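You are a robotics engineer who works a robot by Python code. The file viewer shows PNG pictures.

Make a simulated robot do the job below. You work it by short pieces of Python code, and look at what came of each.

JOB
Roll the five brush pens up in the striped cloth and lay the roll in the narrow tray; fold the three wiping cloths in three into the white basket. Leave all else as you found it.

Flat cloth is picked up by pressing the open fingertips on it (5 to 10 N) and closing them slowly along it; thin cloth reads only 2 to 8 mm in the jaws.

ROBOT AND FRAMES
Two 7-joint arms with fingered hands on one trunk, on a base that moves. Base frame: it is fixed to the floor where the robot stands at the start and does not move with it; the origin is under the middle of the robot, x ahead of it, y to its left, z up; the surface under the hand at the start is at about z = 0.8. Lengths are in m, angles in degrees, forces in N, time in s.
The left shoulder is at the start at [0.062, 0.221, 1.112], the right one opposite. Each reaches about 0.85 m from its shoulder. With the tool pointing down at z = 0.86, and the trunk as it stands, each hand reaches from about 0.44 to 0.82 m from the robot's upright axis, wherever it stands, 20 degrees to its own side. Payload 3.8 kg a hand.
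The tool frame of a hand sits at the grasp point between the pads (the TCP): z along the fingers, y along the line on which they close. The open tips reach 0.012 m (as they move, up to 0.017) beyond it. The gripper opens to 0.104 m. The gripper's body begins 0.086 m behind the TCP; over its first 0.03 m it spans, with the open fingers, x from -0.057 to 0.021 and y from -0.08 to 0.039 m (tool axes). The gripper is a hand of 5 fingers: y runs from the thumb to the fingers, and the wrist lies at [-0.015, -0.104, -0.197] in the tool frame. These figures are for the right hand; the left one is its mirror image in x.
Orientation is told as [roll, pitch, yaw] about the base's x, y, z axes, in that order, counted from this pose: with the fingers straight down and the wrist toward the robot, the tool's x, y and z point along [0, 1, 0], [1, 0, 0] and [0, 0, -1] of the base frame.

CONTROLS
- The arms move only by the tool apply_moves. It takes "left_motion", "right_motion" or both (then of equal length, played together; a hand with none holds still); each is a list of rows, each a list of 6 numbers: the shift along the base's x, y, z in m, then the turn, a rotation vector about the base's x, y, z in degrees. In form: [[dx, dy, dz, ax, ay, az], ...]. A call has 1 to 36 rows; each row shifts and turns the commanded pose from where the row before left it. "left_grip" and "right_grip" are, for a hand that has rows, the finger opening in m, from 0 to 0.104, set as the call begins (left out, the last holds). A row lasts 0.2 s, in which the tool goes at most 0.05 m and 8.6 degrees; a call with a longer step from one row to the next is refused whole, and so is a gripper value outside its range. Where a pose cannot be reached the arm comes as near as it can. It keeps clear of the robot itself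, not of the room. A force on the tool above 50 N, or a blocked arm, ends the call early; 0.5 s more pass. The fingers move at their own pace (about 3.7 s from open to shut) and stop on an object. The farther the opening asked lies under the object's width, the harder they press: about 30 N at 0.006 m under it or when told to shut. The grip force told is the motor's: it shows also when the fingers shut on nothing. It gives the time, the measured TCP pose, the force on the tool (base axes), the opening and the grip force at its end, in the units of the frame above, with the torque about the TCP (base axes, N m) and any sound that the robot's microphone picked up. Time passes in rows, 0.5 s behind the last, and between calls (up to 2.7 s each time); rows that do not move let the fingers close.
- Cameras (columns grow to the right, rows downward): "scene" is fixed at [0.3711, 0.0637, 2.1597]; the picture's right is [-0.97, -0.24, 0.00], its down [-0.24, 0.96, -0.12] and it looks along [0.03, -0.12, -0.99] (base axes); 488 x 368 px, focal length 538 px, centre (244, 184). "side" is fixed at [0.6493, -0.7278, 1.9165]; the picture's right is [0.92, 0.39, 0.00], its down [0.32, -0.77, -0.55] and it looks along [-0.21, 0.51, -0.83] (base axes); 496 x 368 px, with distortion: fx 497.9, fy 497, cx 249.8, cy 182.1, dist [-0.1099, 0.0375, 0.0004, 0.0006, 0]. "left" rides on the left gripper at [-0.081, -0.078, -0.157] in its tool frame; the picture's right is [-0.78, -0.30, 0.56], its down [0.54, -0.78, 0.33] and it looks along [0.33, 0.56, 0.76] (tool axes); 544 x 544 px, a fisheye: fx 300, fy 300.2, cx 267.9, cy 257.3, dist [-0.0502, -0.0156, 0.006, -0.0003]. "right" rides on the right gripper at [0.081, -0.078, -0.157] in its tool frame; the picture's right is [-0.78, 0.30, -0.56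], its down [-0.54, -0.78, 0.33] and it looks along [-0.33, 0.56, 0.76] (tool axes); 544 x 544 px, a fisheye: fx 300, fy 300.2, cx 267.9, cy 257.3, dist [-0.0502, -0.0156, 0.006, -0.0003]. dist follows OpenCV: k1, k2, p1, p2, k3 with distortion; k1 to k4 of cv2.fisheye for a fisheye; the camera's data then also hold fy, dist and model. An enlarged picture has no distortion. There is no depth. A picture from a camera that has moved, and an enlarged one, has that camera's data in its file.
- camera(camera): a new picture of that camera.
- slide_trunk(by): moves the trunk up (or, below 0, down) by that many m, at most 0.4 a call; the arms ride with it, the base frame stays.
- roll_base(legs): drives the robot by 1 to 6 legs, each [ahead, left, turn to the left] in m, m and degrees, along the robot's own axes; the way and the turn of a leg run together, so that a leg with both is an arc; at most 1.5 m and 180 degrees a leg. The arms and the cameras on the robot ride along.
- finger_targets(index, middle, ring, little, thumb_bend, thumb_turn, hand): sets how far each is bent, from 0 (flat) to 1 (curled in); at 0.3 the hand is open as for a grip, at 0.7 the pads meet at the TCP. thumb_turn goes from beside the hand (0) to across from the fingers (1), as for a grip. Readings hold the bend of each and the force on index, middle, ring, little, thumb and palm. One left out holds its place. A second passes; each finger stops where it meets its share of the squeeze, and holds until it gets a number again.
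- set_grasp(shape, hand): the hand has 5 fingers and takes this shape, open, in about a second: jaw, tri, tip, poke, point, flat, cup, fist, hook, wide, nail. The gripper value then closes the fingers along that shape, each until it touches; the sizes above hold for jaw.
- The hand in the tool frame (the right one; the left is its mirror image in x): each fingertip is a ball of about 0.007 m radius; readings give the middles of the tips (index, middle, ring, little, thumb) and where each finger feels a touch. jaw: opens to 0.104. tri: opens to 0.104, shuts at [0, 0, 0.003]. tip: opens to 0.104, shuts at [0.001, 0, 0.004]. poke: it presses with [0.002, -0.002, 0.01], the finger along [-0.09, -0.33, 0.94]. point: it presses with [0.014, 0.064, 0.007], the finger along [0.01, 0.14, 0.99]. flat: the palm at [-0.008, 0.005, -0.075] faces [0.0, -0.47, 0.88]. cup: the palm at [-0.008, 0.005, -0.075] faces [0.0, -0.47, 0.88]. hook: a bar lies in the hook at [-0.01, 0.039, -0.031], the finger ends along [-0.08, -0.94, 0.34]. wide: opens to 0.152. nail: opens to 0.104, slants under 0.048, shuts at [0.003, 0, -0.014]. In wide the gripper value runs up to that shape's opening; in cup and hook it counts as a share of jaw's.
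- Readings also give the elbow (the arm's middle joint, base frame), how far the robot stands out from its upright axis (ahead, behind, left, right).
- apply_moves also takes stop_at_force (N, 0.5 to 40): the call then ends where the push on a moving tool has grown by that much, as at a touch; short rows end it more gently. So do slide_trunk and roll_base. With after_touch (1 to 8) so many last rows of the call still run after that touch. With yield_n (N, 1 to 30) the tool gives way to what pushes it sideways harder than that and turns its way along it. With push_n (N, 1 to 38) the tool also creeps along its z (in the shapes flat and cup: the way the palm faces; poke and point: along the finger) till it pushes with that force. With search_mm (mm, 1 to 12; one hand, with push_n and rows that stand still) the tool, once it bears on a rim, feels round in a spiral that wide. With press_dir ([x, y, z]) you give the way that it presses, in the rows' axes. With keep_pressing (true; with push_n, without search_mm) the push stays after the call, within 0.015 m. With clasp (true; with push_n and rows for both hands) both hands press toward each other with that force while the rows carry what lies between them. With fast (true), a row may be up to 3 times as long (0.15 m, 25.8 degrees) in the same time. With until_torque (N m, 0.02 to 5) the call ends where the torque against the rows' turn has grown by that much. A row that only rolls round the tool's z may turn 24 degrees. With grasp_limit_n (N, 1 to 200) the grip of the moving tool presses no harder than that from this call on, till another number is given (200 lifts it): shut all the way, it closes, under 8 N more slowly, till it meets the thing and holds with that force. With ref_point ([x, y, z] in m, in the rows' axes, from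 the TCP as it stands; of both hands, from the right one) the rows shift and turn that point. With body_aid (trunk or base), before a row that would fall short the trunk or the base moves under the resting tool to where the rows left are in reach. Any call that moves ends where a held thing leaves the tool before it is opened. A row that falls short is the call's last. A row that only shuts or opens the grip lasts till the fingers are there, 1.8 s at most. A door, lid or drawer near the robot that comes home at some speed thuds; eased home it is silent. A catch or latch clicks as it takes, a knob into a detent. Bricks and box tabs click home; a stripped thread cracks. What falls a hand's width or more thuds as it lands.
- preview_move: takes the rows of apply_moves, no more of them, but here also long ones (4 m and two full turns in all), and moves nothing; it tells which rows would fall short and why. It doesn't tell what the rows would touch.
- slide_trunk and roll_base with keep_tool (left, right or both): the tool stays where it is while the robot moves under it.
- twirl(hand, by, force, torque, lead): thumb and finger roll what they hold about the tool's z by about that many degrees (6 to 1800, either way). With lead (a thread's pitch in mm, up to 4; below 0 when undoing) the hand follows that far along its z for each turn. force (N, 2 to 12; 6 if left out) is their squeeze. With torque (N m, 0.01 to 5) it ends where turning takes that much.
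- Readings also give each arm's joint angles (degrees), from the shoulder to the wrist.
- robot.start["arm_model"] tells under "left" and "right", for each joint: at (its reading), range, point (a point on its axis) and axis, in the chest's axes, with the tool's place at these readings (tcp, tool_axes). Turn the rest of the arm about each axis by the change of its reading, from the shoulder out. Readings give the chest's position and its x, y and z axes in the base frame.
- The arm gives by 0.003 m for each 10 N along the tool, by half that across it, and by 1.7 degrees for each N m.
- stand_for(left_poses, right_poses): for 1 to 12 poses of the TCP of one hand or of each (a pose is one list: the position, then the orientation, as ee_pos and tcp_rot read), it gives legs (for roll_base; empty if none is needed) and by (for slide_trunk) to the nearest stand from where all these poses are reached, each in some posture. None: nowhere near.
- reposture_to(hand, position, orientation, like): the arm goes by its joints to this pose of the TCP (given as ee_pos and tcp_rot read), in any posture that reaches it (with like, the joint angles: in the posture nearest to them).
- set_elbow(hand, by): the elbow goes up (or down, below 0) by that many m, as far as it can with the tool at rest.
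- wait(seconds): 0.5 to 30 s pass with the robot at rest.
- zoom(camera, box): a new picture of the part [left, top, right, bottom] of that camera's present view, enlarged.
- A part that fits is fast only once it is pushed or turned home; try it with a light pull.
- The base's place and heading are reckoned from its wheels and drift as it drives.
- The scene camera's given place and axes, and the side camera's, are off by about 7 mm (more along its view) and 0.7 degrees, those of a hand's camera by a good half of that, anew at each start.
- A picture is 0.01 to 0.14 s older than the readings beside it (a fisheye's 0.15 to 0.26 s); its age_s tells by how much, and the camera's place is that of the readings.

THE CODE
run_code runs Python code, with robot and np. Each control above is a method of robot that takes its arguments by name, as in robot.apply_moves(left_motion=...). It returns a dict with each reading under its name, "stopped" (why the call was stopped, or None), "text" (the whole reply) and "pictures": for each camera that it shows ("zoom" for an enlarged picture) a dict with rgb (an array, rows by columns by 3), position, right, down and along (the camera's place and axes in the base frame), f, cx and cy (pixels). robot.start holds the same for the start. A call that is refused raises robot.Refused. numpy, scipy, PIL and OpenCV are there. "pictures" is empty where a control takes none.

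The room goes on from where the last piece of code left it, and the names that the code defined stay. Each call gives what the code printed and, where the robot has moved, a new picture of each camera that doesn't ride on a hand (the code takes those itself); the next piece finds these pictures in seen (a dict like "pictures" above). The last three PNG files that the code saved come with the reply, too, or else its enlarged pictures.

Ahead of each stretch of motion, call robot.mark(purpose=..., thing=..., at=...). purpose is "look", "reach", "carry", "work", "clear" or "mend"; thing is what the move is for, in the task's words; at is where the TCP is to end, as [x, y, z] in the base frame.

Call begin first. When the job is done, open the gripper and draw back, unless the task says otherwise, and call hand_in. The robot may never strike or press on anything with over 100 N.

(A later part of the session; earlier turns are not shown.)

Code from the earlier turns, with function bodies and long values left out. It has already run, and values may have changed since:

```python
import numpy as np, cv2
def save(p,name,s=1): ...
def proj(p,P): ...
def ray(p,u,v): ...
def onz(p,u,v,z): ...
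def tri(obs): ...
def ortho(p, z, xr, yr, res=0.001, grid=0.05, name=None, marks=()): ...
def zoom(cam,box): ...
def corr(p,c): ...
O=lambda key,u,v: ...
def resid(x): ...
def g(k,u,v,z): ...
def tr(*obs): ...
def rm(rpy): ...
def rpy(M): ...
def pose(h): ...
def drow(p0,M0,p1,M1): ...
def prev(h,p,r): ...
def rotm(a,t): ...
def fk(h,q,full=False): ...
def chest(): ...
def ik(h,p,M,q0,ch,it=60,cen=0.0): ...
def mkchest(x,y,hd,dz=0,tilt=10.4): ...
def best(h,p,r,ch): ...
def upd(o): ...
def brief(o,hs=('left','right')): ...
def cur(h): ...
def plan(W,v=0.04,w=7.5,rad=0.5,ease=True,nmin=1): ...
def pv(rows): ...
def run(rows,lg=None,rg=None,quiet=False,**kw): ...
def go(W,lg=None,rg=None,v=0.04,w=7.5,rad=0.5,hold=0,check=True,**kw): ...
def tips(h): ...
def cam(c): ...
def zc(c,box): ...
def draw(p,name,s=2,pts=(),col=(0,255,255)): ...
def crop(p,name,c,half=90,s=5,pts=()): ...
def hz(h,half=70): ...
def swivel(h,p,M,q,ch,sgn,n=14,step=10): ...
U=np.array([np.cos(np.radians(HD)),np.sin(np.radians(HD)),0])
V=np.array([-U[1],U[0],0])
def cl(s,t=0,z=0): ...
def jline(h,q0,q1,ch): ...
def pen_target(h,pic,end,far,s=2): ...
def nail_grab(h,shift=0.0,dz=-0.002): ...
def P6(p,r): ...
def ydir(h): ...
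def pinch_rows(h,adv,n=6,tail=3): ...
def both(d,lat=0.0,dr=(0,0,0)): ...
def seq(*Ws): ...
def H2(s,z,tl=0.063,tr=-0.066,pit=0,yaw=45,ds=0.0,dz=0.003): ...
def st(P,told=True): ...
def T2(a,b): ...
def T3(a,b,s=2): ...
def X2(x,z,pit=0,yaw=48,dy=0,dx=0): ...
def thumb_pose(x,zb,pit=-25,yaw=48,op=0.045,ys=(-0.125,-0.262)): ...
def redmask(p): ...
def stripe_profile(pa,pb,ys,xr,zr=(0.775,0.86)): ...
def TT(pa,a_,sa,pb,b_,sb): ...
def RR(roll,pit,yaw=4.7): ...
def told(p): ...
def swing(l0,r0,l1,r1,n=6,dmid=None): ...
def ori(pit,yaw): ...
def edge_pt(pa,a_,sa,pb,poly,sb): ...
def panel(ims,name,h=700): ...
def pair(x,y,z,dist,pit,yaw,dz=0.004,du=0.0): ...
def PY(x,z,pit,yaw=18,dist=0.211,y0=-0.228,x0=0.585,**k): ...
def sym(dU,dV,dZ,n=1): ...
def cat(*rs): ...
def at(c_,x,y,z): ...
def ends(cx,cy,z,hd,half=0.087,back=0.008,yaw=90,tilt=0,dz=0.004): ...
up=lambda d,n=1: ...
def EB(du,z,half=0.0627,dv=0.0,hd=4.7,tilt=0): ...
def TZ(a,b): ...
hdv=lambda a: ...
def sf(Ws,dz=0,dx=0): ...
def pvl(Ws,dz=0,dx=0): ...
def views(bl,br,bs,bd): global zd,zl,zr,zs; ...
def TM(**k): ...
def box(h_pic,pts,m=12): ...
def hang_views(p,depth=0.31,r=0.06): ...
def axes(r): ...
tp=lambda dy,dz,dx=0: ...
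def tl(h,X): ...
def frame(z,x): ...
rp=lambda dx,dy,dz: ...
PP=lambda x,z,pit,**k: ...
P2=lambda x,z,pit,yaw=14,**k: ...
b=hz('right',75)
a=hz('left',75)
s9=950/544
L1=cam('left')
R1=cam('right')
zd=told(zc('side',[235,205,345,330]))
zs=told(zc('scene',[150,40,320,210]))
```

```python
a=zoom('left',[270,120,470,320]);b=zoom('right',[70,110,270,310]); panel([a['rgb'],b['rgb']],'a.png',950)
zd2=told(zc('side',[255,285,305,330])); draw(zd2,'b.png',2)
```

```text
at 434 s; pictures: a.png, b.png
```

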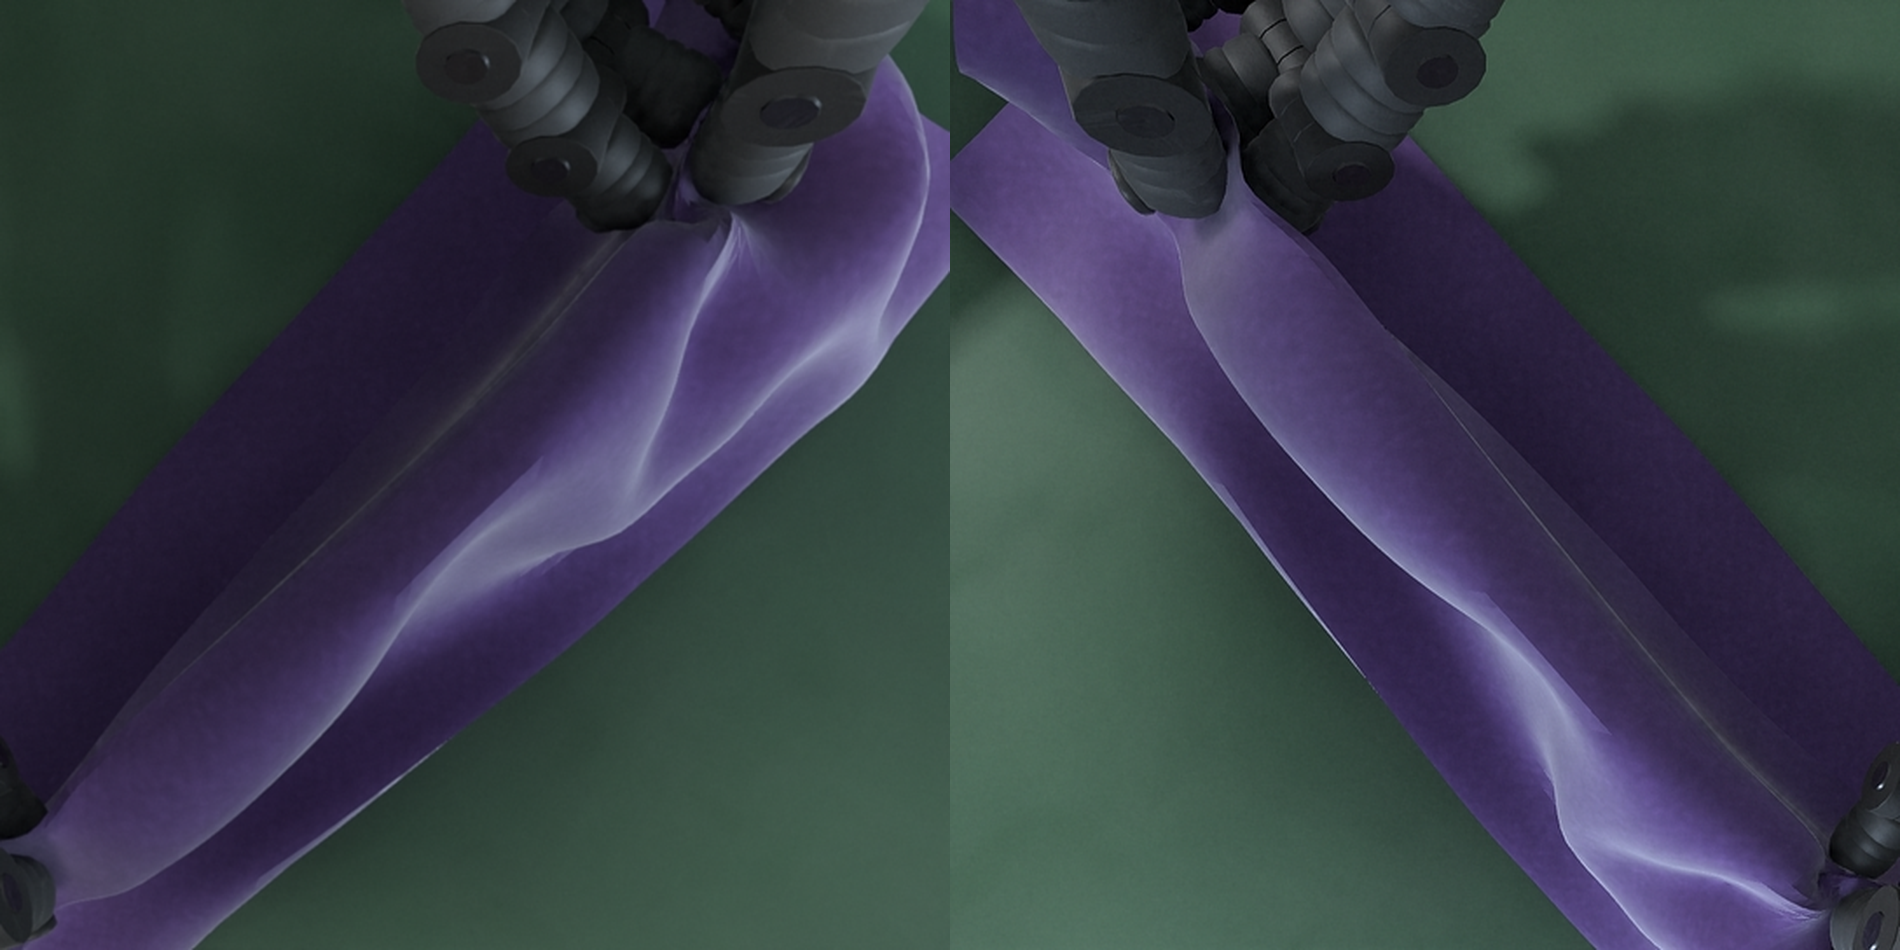

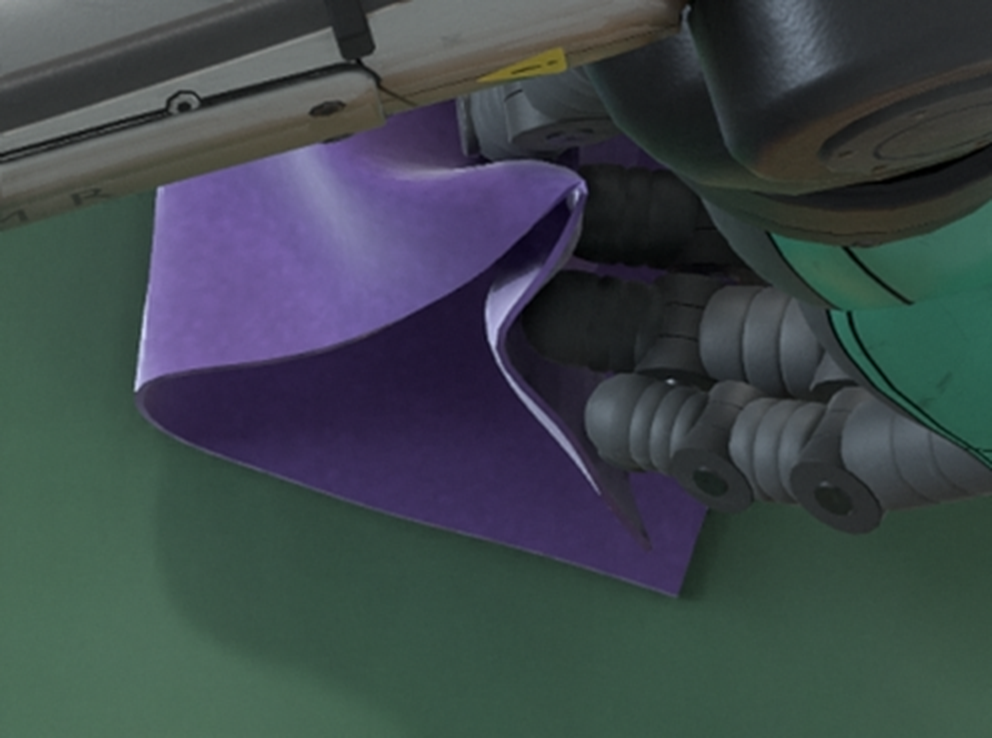

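```python
def opx(u,v,x1=0.66,y1=-0.04,res=0.0004,z=0.806): return proj(zs,np.array([x1-v*res,y1-u*res,z]))
print('corner',TT(zd2,(648,548),2,zs,opx(801,213),1))
print('crest',TT(zd2,(582,185),2,zs,opx(778,222),1))
print('fold',TT(zd2,(137,398),2,zs,opx(804,348),1))
print('far corner',onz(zd2,679/2,597/2,0.802))
print(tips('right'))
zs2=told(zc('scene',[180,70,240,130])); zs3=told(zc('scene',[170,130,230,190])); panel([zs2['rgb'],zs3['rgb']],'a.png',736)
```

```text
corner (array([ 0.5841, -0.3554,  0.813 ]), 0.0106)
crest (array([ 0.5663, -0.3296,  0.8713]), 0.005)
fold (array([ 0.5199, -0.3597,  0.8125]), 0.0003)
far corner [ 0.6002 -0.3534  0.802 ]
[[ 0.5672 -0.3015  0.839 ]
 [ 0.5731 -0.3181  0.8355]
 [ 0.576  -0.3373  0.84  ]
 [ 0.5885 -0.3491  0.8467]
 [ 0.5591 -0.3134  0.8471]]
at 434 s; pictures: a.png
```

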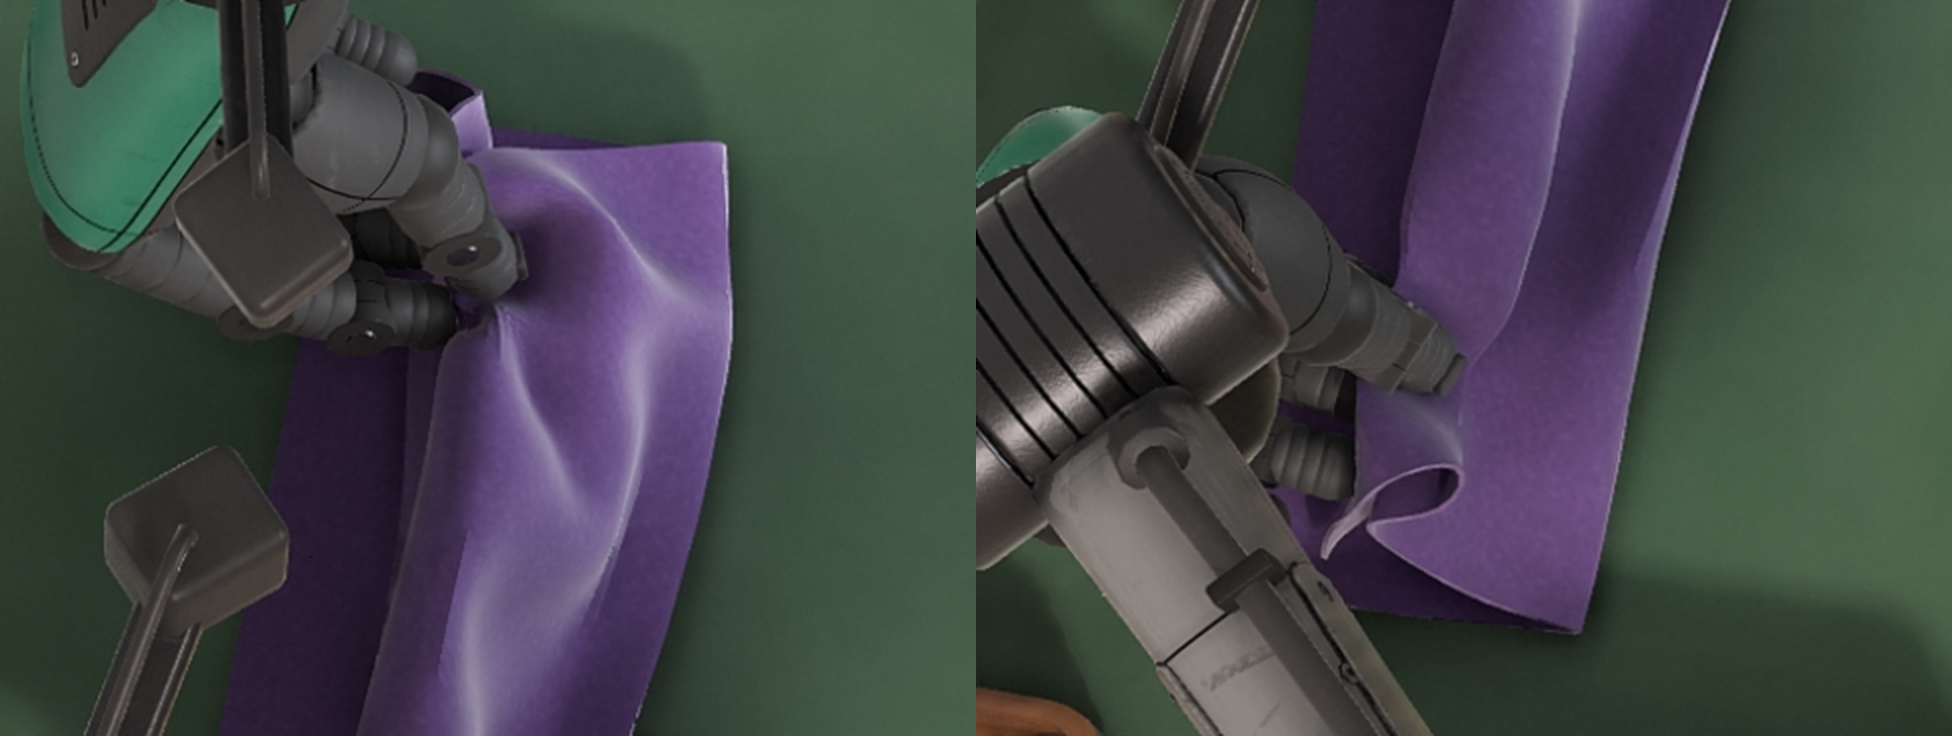

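```python
robot.mark(purpose='mend',thing='purple wiping cloth',at=list(P2(0.56,0.826,34,yaw=17)['right'][:3]))
k=dict(yaw=17)
o=go(seq(P2(0.548,0.858,34,**k),P2(0.505,0.858,34,**k),P2(0.508,0.834,34,**k),P2(0.535,0.828,34,**k),P2(0.562,0.827,34,**k)),v=0.013,rad=0.4,hold=1)
a=zoom('left',[250,120,470,340]);b=zoom('right',[70,110,290,330]); panel([a['rgb'],b['rgb']],'a.png',950)
zd2=told(zc('side',[250,285,300,330])); zs3=told(zc('scene',[170,70,240,190])); panel([zd2['rgb'],zs3['rgb']],'b.png',736)
```

```text
preview 13 rows: every row is in reach
t 437.3 stopped: None
  left p [0.5548, -0.1455, 0.8313] r [-11.2, 32.3, -15.5] F [0.1, -0.9, -1.3] gap 0.0 gf 15.4 ff [0.0, 0.0, 0.0, 0.0, 0.0, 0.0] q [82.7, 18.5, -87.9, 63.2, 85.3, -73.5, 29.9]
  right p [0.5692, -0.31, 0.8263] r [11.2, 32.1, 24.7] F [0.0, 0.4, 0.1] gap 0.0 gf 14.9 ff [0.0, 0.0, 0.0, 0.0, 0.1, 0.0] q [60.7, 25.4, -50.3, 69.9, 59.8, -89.8, 17.5]
  | left joints allow a turn about the tool's z of: [50.0, -70.0] / right joints allow a turn about the tool's z of: [90.0, -60.0]
at 437 s; pictures: scene, side, a.png, b.png
```

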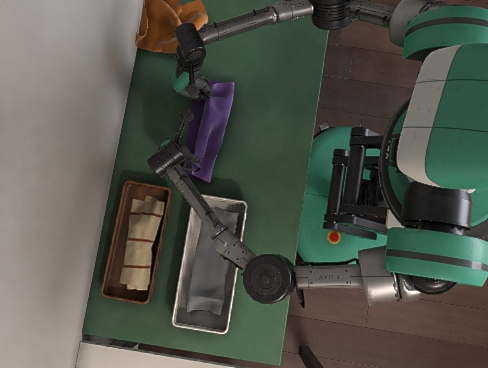

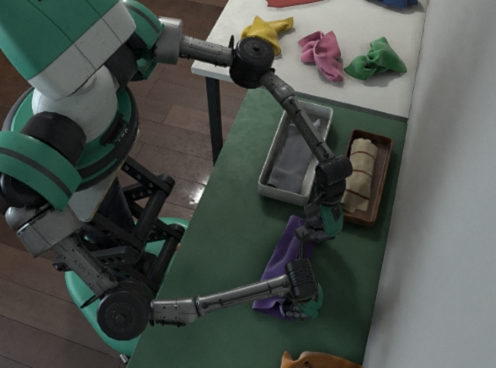

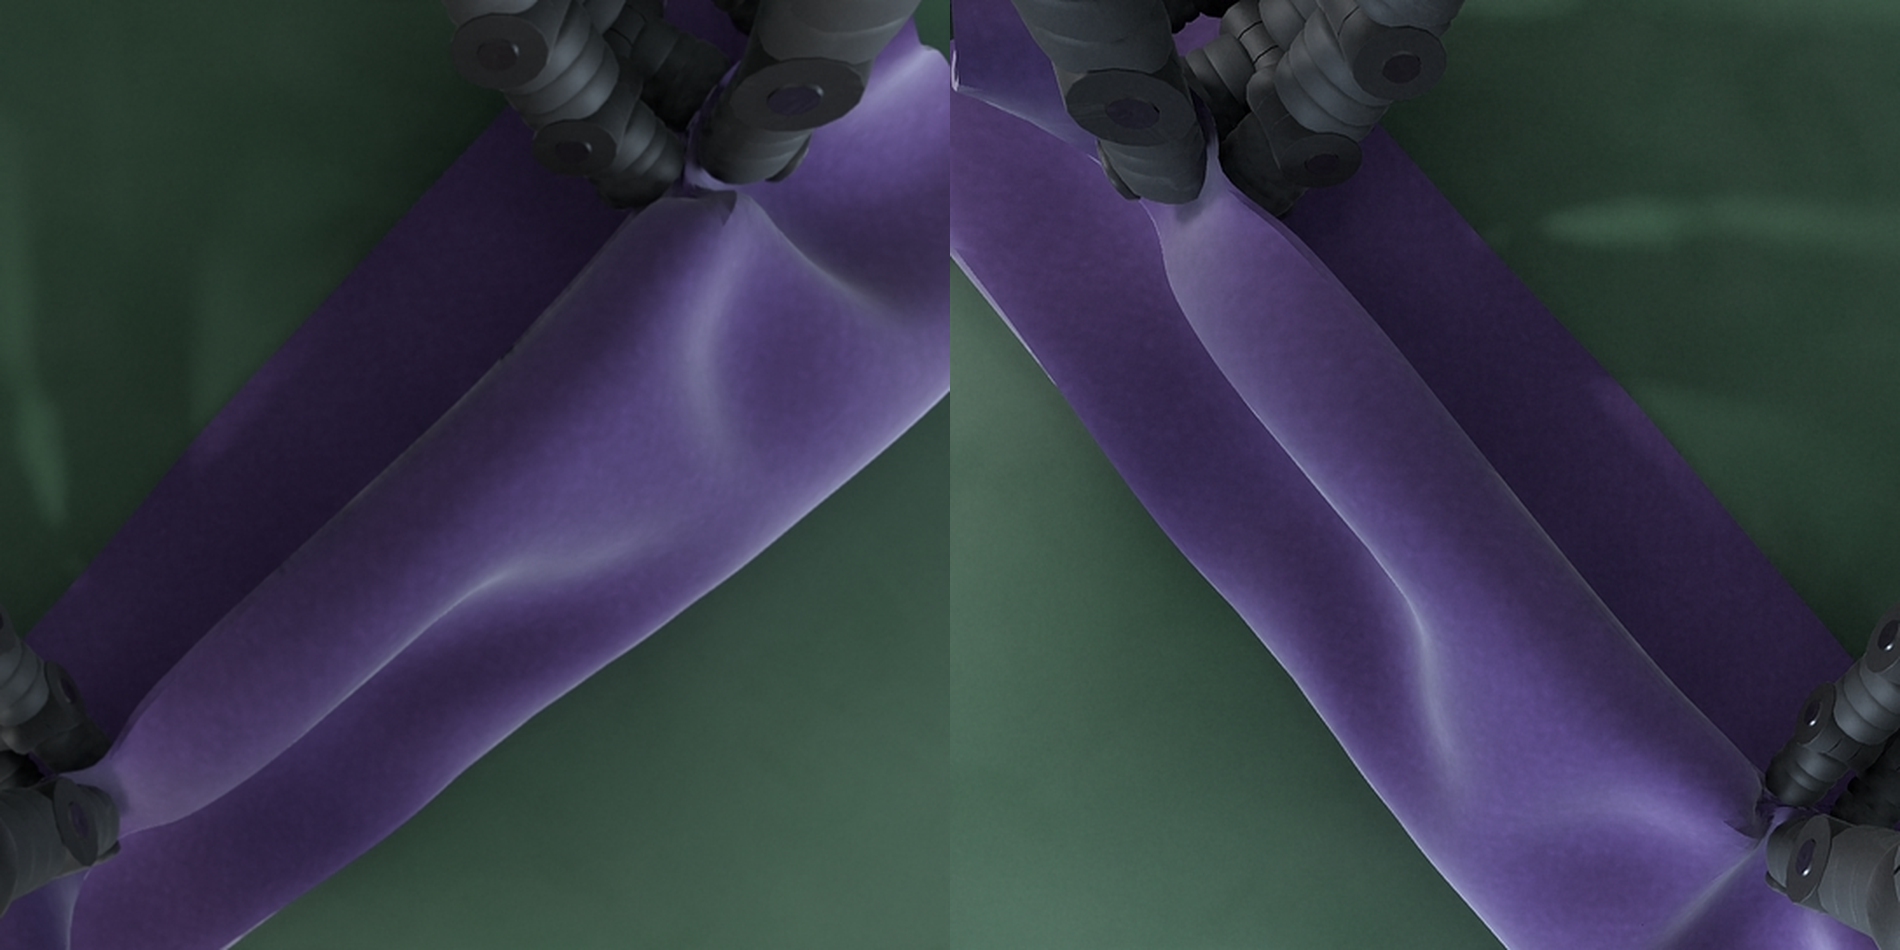

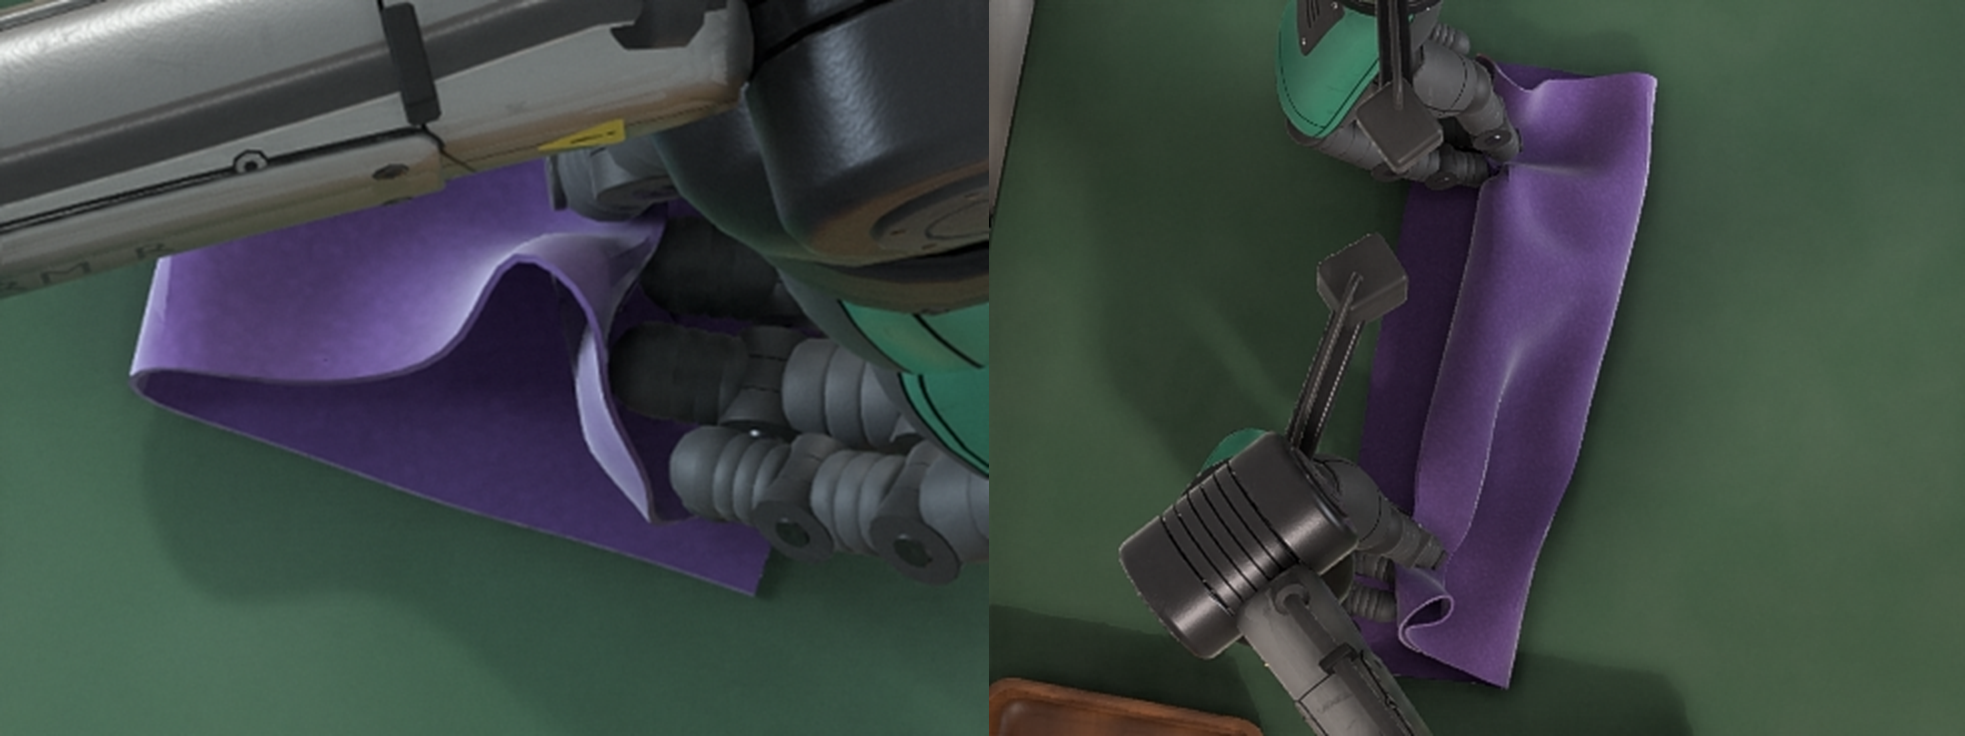

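```python
r0=cur('right'); l0=cur('left')
rp=lambda du,dz,dv=0:np.r_[r0[:3]+U*du+V*dv+[0,0,dz],r0[3:]]
o=go({'right':[rp(0.002,0.012,0.0005),rp(0.010,0.019,0.001)]},v=0.01,hold=1)
zd2=told(zc('side',[250,285,300,330])); zs3=told(zc('scene',[170,70,240,190])); panel([zd2['rgb'],zs3['rgb']],'b.png',736)
```

```text
preview 5 rows: every row is in reach
t 438.5 stopped: None
  right p [0.5786, -0.3085, 0.8457] r [11.2, 32.1, 24.7] F [-0.3, 0.7, 0.2] gap 0.0 gf 14.8 ff [0.0, 0.0, 0.0, 0.1, 0.0, 0.0] q [64.0, 24.8, -51.4, 68.0, 61.5, -91.0, 17.4]
  | right joints allow a turn about the tool's z of: [90.0, -50.0]
at 439 s; pictures: scene, side, b.png
```

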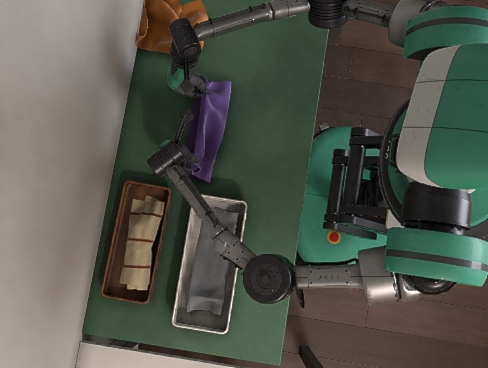

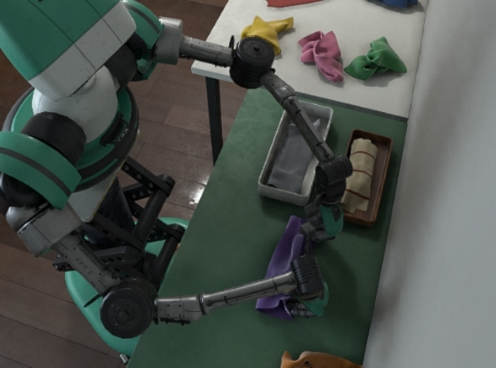

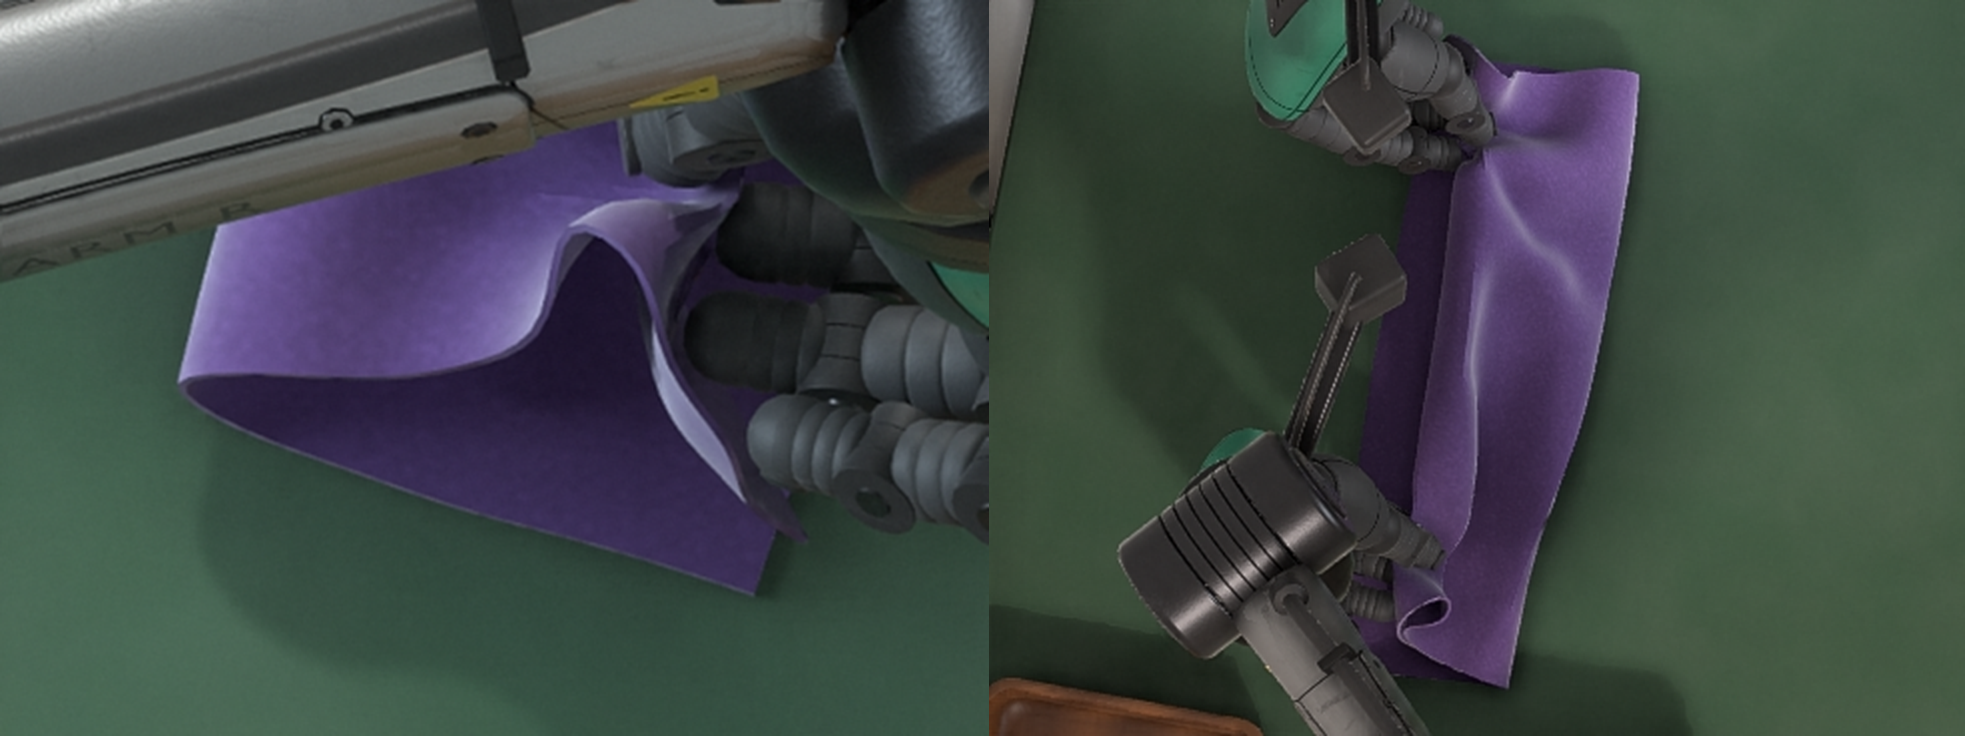

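```python
def seq3(pm):
    k=dict(yaw=17)
    return seq(P2(0.535,0.86,(34+pm)/2+3,**k),P2(0.503,0.860,pm,du=0.003,**k),P2(0.508,0.842,pm,**k),P2(0.538,0.836,pm-12,du=-0.003,**k),P2(0.568,0.826,34,du=-0.010,**k))
for pm in (55,60,65):
    rows,_=plan(seq3(pm),0.014,6.5,0.4); print(pm,robot.preview_move(left_motion=rows['left'],right_motion=rows['right'])['text'][:260])
    w=seq3(pm)['right'][2]; Rw=rm(w[3:])
    print([ (w[:3]+Rw@np.array(p))[2].round(3) for p in [(-0.042,0.01,-0.012),(-0.028,0.03,-0.02),(-0.028,0.04,-0.04),(-0.05,0.03,-0.05),(-0.05,0.04,-0.09)]], (w[:3]+Rw@np.array([-0.015,-0.104,-0.197])).round(3))
```

```text
55 every row is in reach
left fingertips at the last pose, as now bent (base frame): [[0.554, -0.152, 0.823], [0.555, -0.134, 0.823], [0.556, -0.118, 0.825], [0.567, -0.103, 0.832], [0.544, -0.144, 0.83]]
right fingertips at the last pose, as now bent (base frame
[np.float64(0.831), np.float64(0.823), np.float64(0.827), np.float64(0.835), np.float64(0.85)] [ 0.625 -0.351  1.033]
60 every row is in reach
left fingertips at the last pose, as now bent (base frame): [[0.554, -0.152, 0.823], [0.555, -0.134, 0.823], [0.556, -0.118, 0.825], [0.567, -0.103, 0.832], [0.544, -0.144, 0.83]]
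right fingertips at the last pose, as now bent (base frame
[np.float64(0.829), np.float64(0.82), np.float64(0.822), np.float64(0.829), np.float64(0.841)] [ 0.641 -0.349  1.023]
65 every row is in reach
left fingertips at the last pose, as now bent (base frame): [[0.553, -0.152, 0.823], [0.554, -0.135, 0.822], [0.556, -0.118, 0.825], [0.567, -0.103, 0.832], [0.543, -0.144, 0.83]]
right fingertips at the last pose, as now bent (base frame
[np.float64(0.827), np.float64(0.817), np.float64(0.817), np.float64(0.824), np.float64(0.832)] [ 0.656 -0.348  1.011]
at 439 s; pictures: scene, side
```

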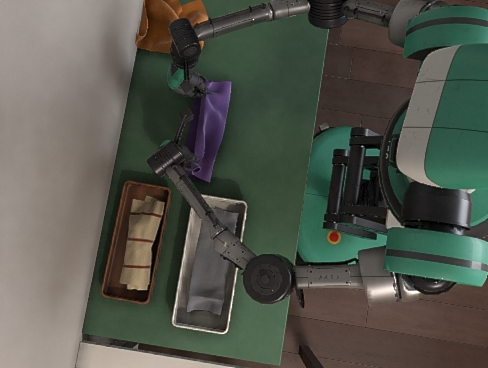

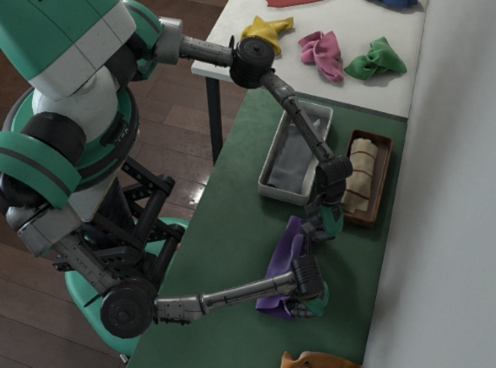

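```python
S_=seq3(62)
o=go({h:S_[h][:2] for h in S_},v=0.016,w=7,rad=0.4)
a=zoom('left',[230,120,470,360]);b=zoom('right',[70,110,310,350]); panel([a['rgb'],b['rgb']],'a.png',950)
zd2=told(zc('side',[235,275,300,330])); zs3=told(zc('scene',[170,70,250,190])); panel([zd2['rgb'],zs3['rgb']],'b.png',736)
```

```text
preview 6 rows: every row is in reach
t 440.2 stopped: None
  left p [0.4993, -0.1495, 0.8635] r [-28.4, 57.7, -28.3] F [0.1, -1.7, -1.2] gap 0.0 gf 14.7 ff [0.0, 0.0, 0.0, 0.1, 0.1, 0.1] q [82.6, 8.0, -85.7, 41.8, 101.7, -97.1, 22.0]
  right p [0.5075, -0.3156, 0.8603] r [28.9, 57.7, 37.8] F [0.4, 1.4, 0.2] gap 0.0 gf 15.3 ff [0.1, 0.0, 0.0, 0.0, 0.0, 0.1] q [67.2, 19.3, -53.4, 54.0, 74.3, -110.8, 18.0]
  | left joints allow a turn about the tool's z of: [30.0, -40.0] / right joints allow a turn about the tool's z of: [70.0, -40.0]
at 440 s; pictures: scene, side, a.png, b.png
```

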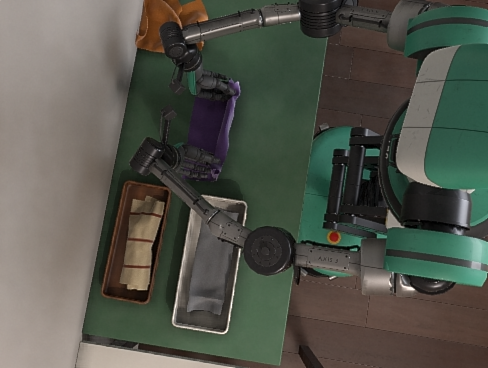

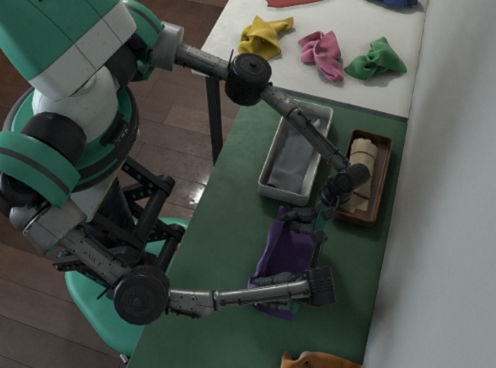

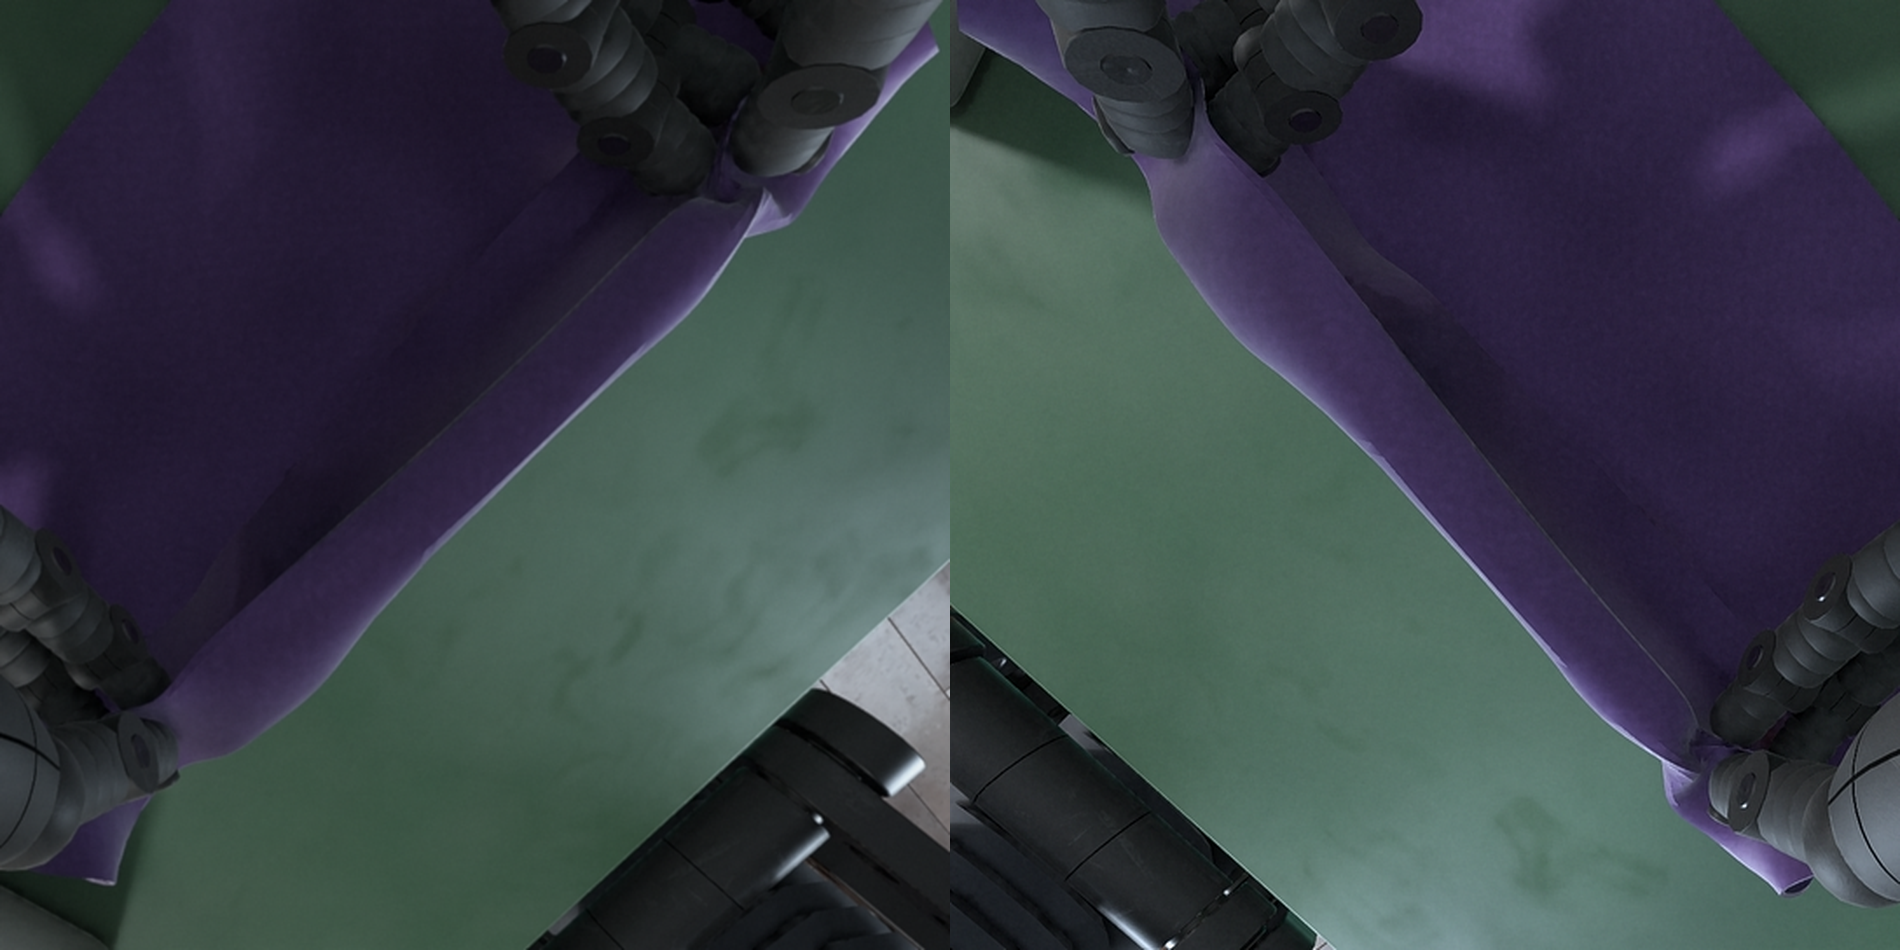

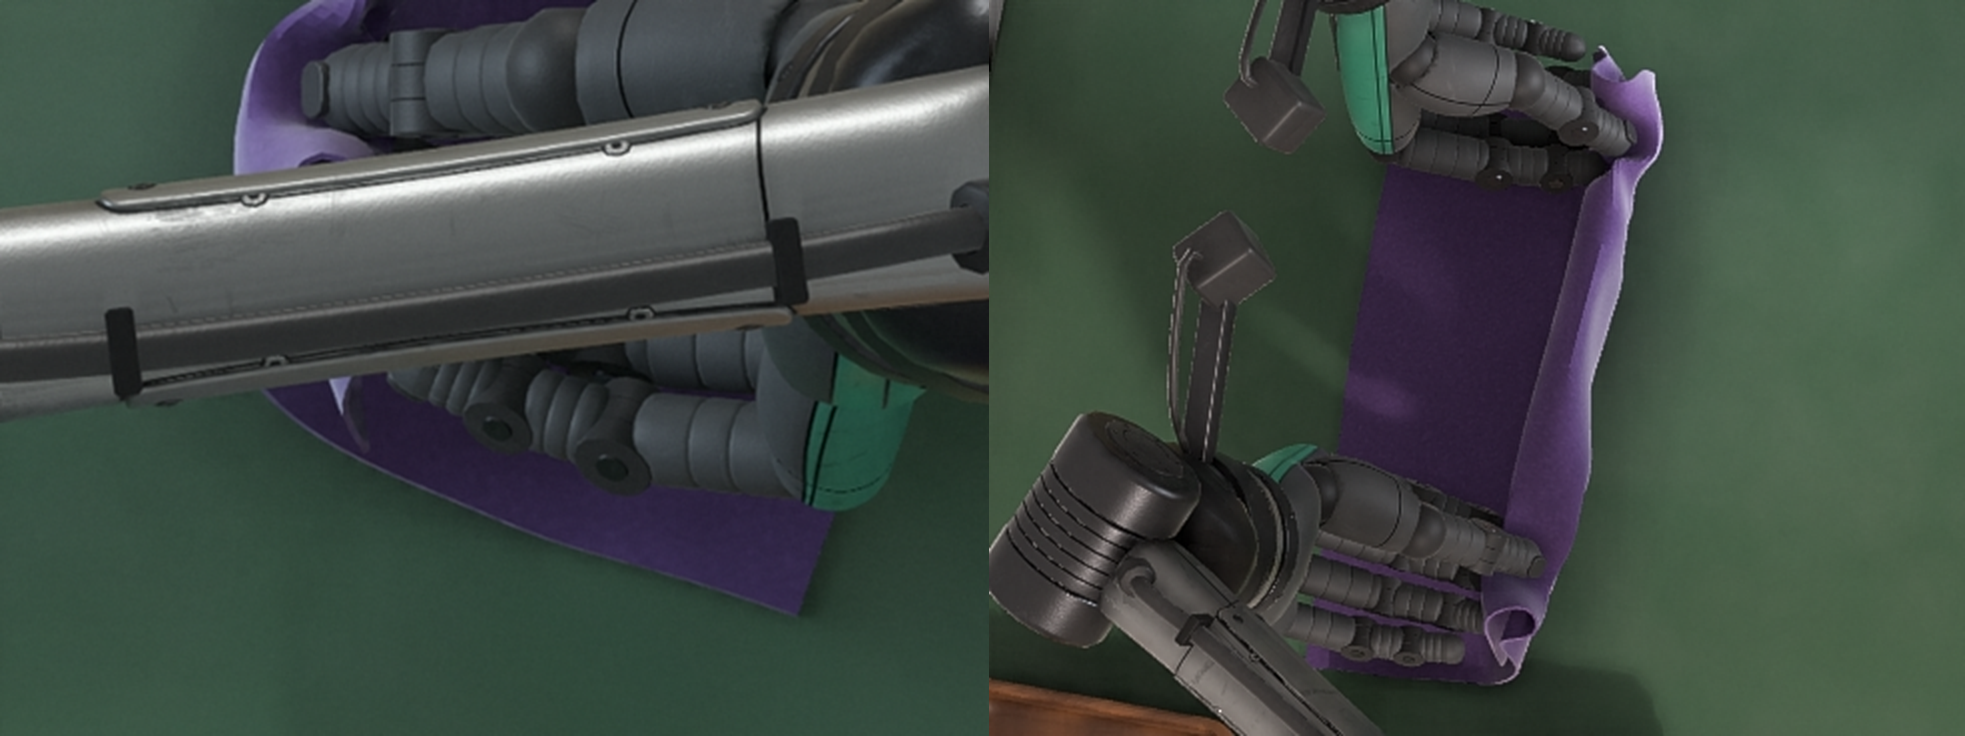

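```python
k=dict(yaw=17)
robot.mark(purpose='work',thing='purple wiping cloth',at=list(P2(0.568,0.828,40,du=-0.01,**k)['right'][:3]))
o=go(seq(P2(0.506,0.840,62,du=0.002,**k),P2(0.535,0.836,57,du=-0.003,**k),P2(0.570,0.828,42,du=-0.009,dz=0.002,**k)),v=0.012,w=6,rad=0.4)
a=zoom('left',[230,120,470,360]);b=zoom('right',[70,110,310,350]); panel([a['rgb'],b['rgb']],'a.png',950)
zd2=told(zc('side',[245,280,305,330])); zs3=told(zc('scene',[170,70,250,190])); panel([zd2['rgb'],zs3['rgb']],'b.png',736)
```

```text
preview 10 rows: every row is in reach
t 442.8 stopped: None
  left p [0.5546, -0.1448, 0.831] r [-14.6, 39.8, -17.5] F [0.4, -1.9, -1.1] gap 0.0 gf 14.5 ff [0.0, 0.0, 0.0, 0.0, 0.1, 0.0] q [83.4, 12.0, -88.6, 49.4, 92.8, -79.2, 22.8]
  right p [0.5848, -0.3086, 0.8277] r [14.8, 39.7, 27.0] F [-0.5, 1.8, 0.1] gap 0.0 gf 15.3 ff [0.0, 0.0, 0.1, 0.0, 0.0, 0.0] q [69.0, 17.6, -54.3, 49.6, 65.0, -92.5, 10.5]
  | left joints allow a turn about the tool's z of: [40.0, -50.0] / right joints allow a turn about the tool's z of: [60.0, -30.0]
at 443 s; pictures: scene, side, a.png, b.png
```

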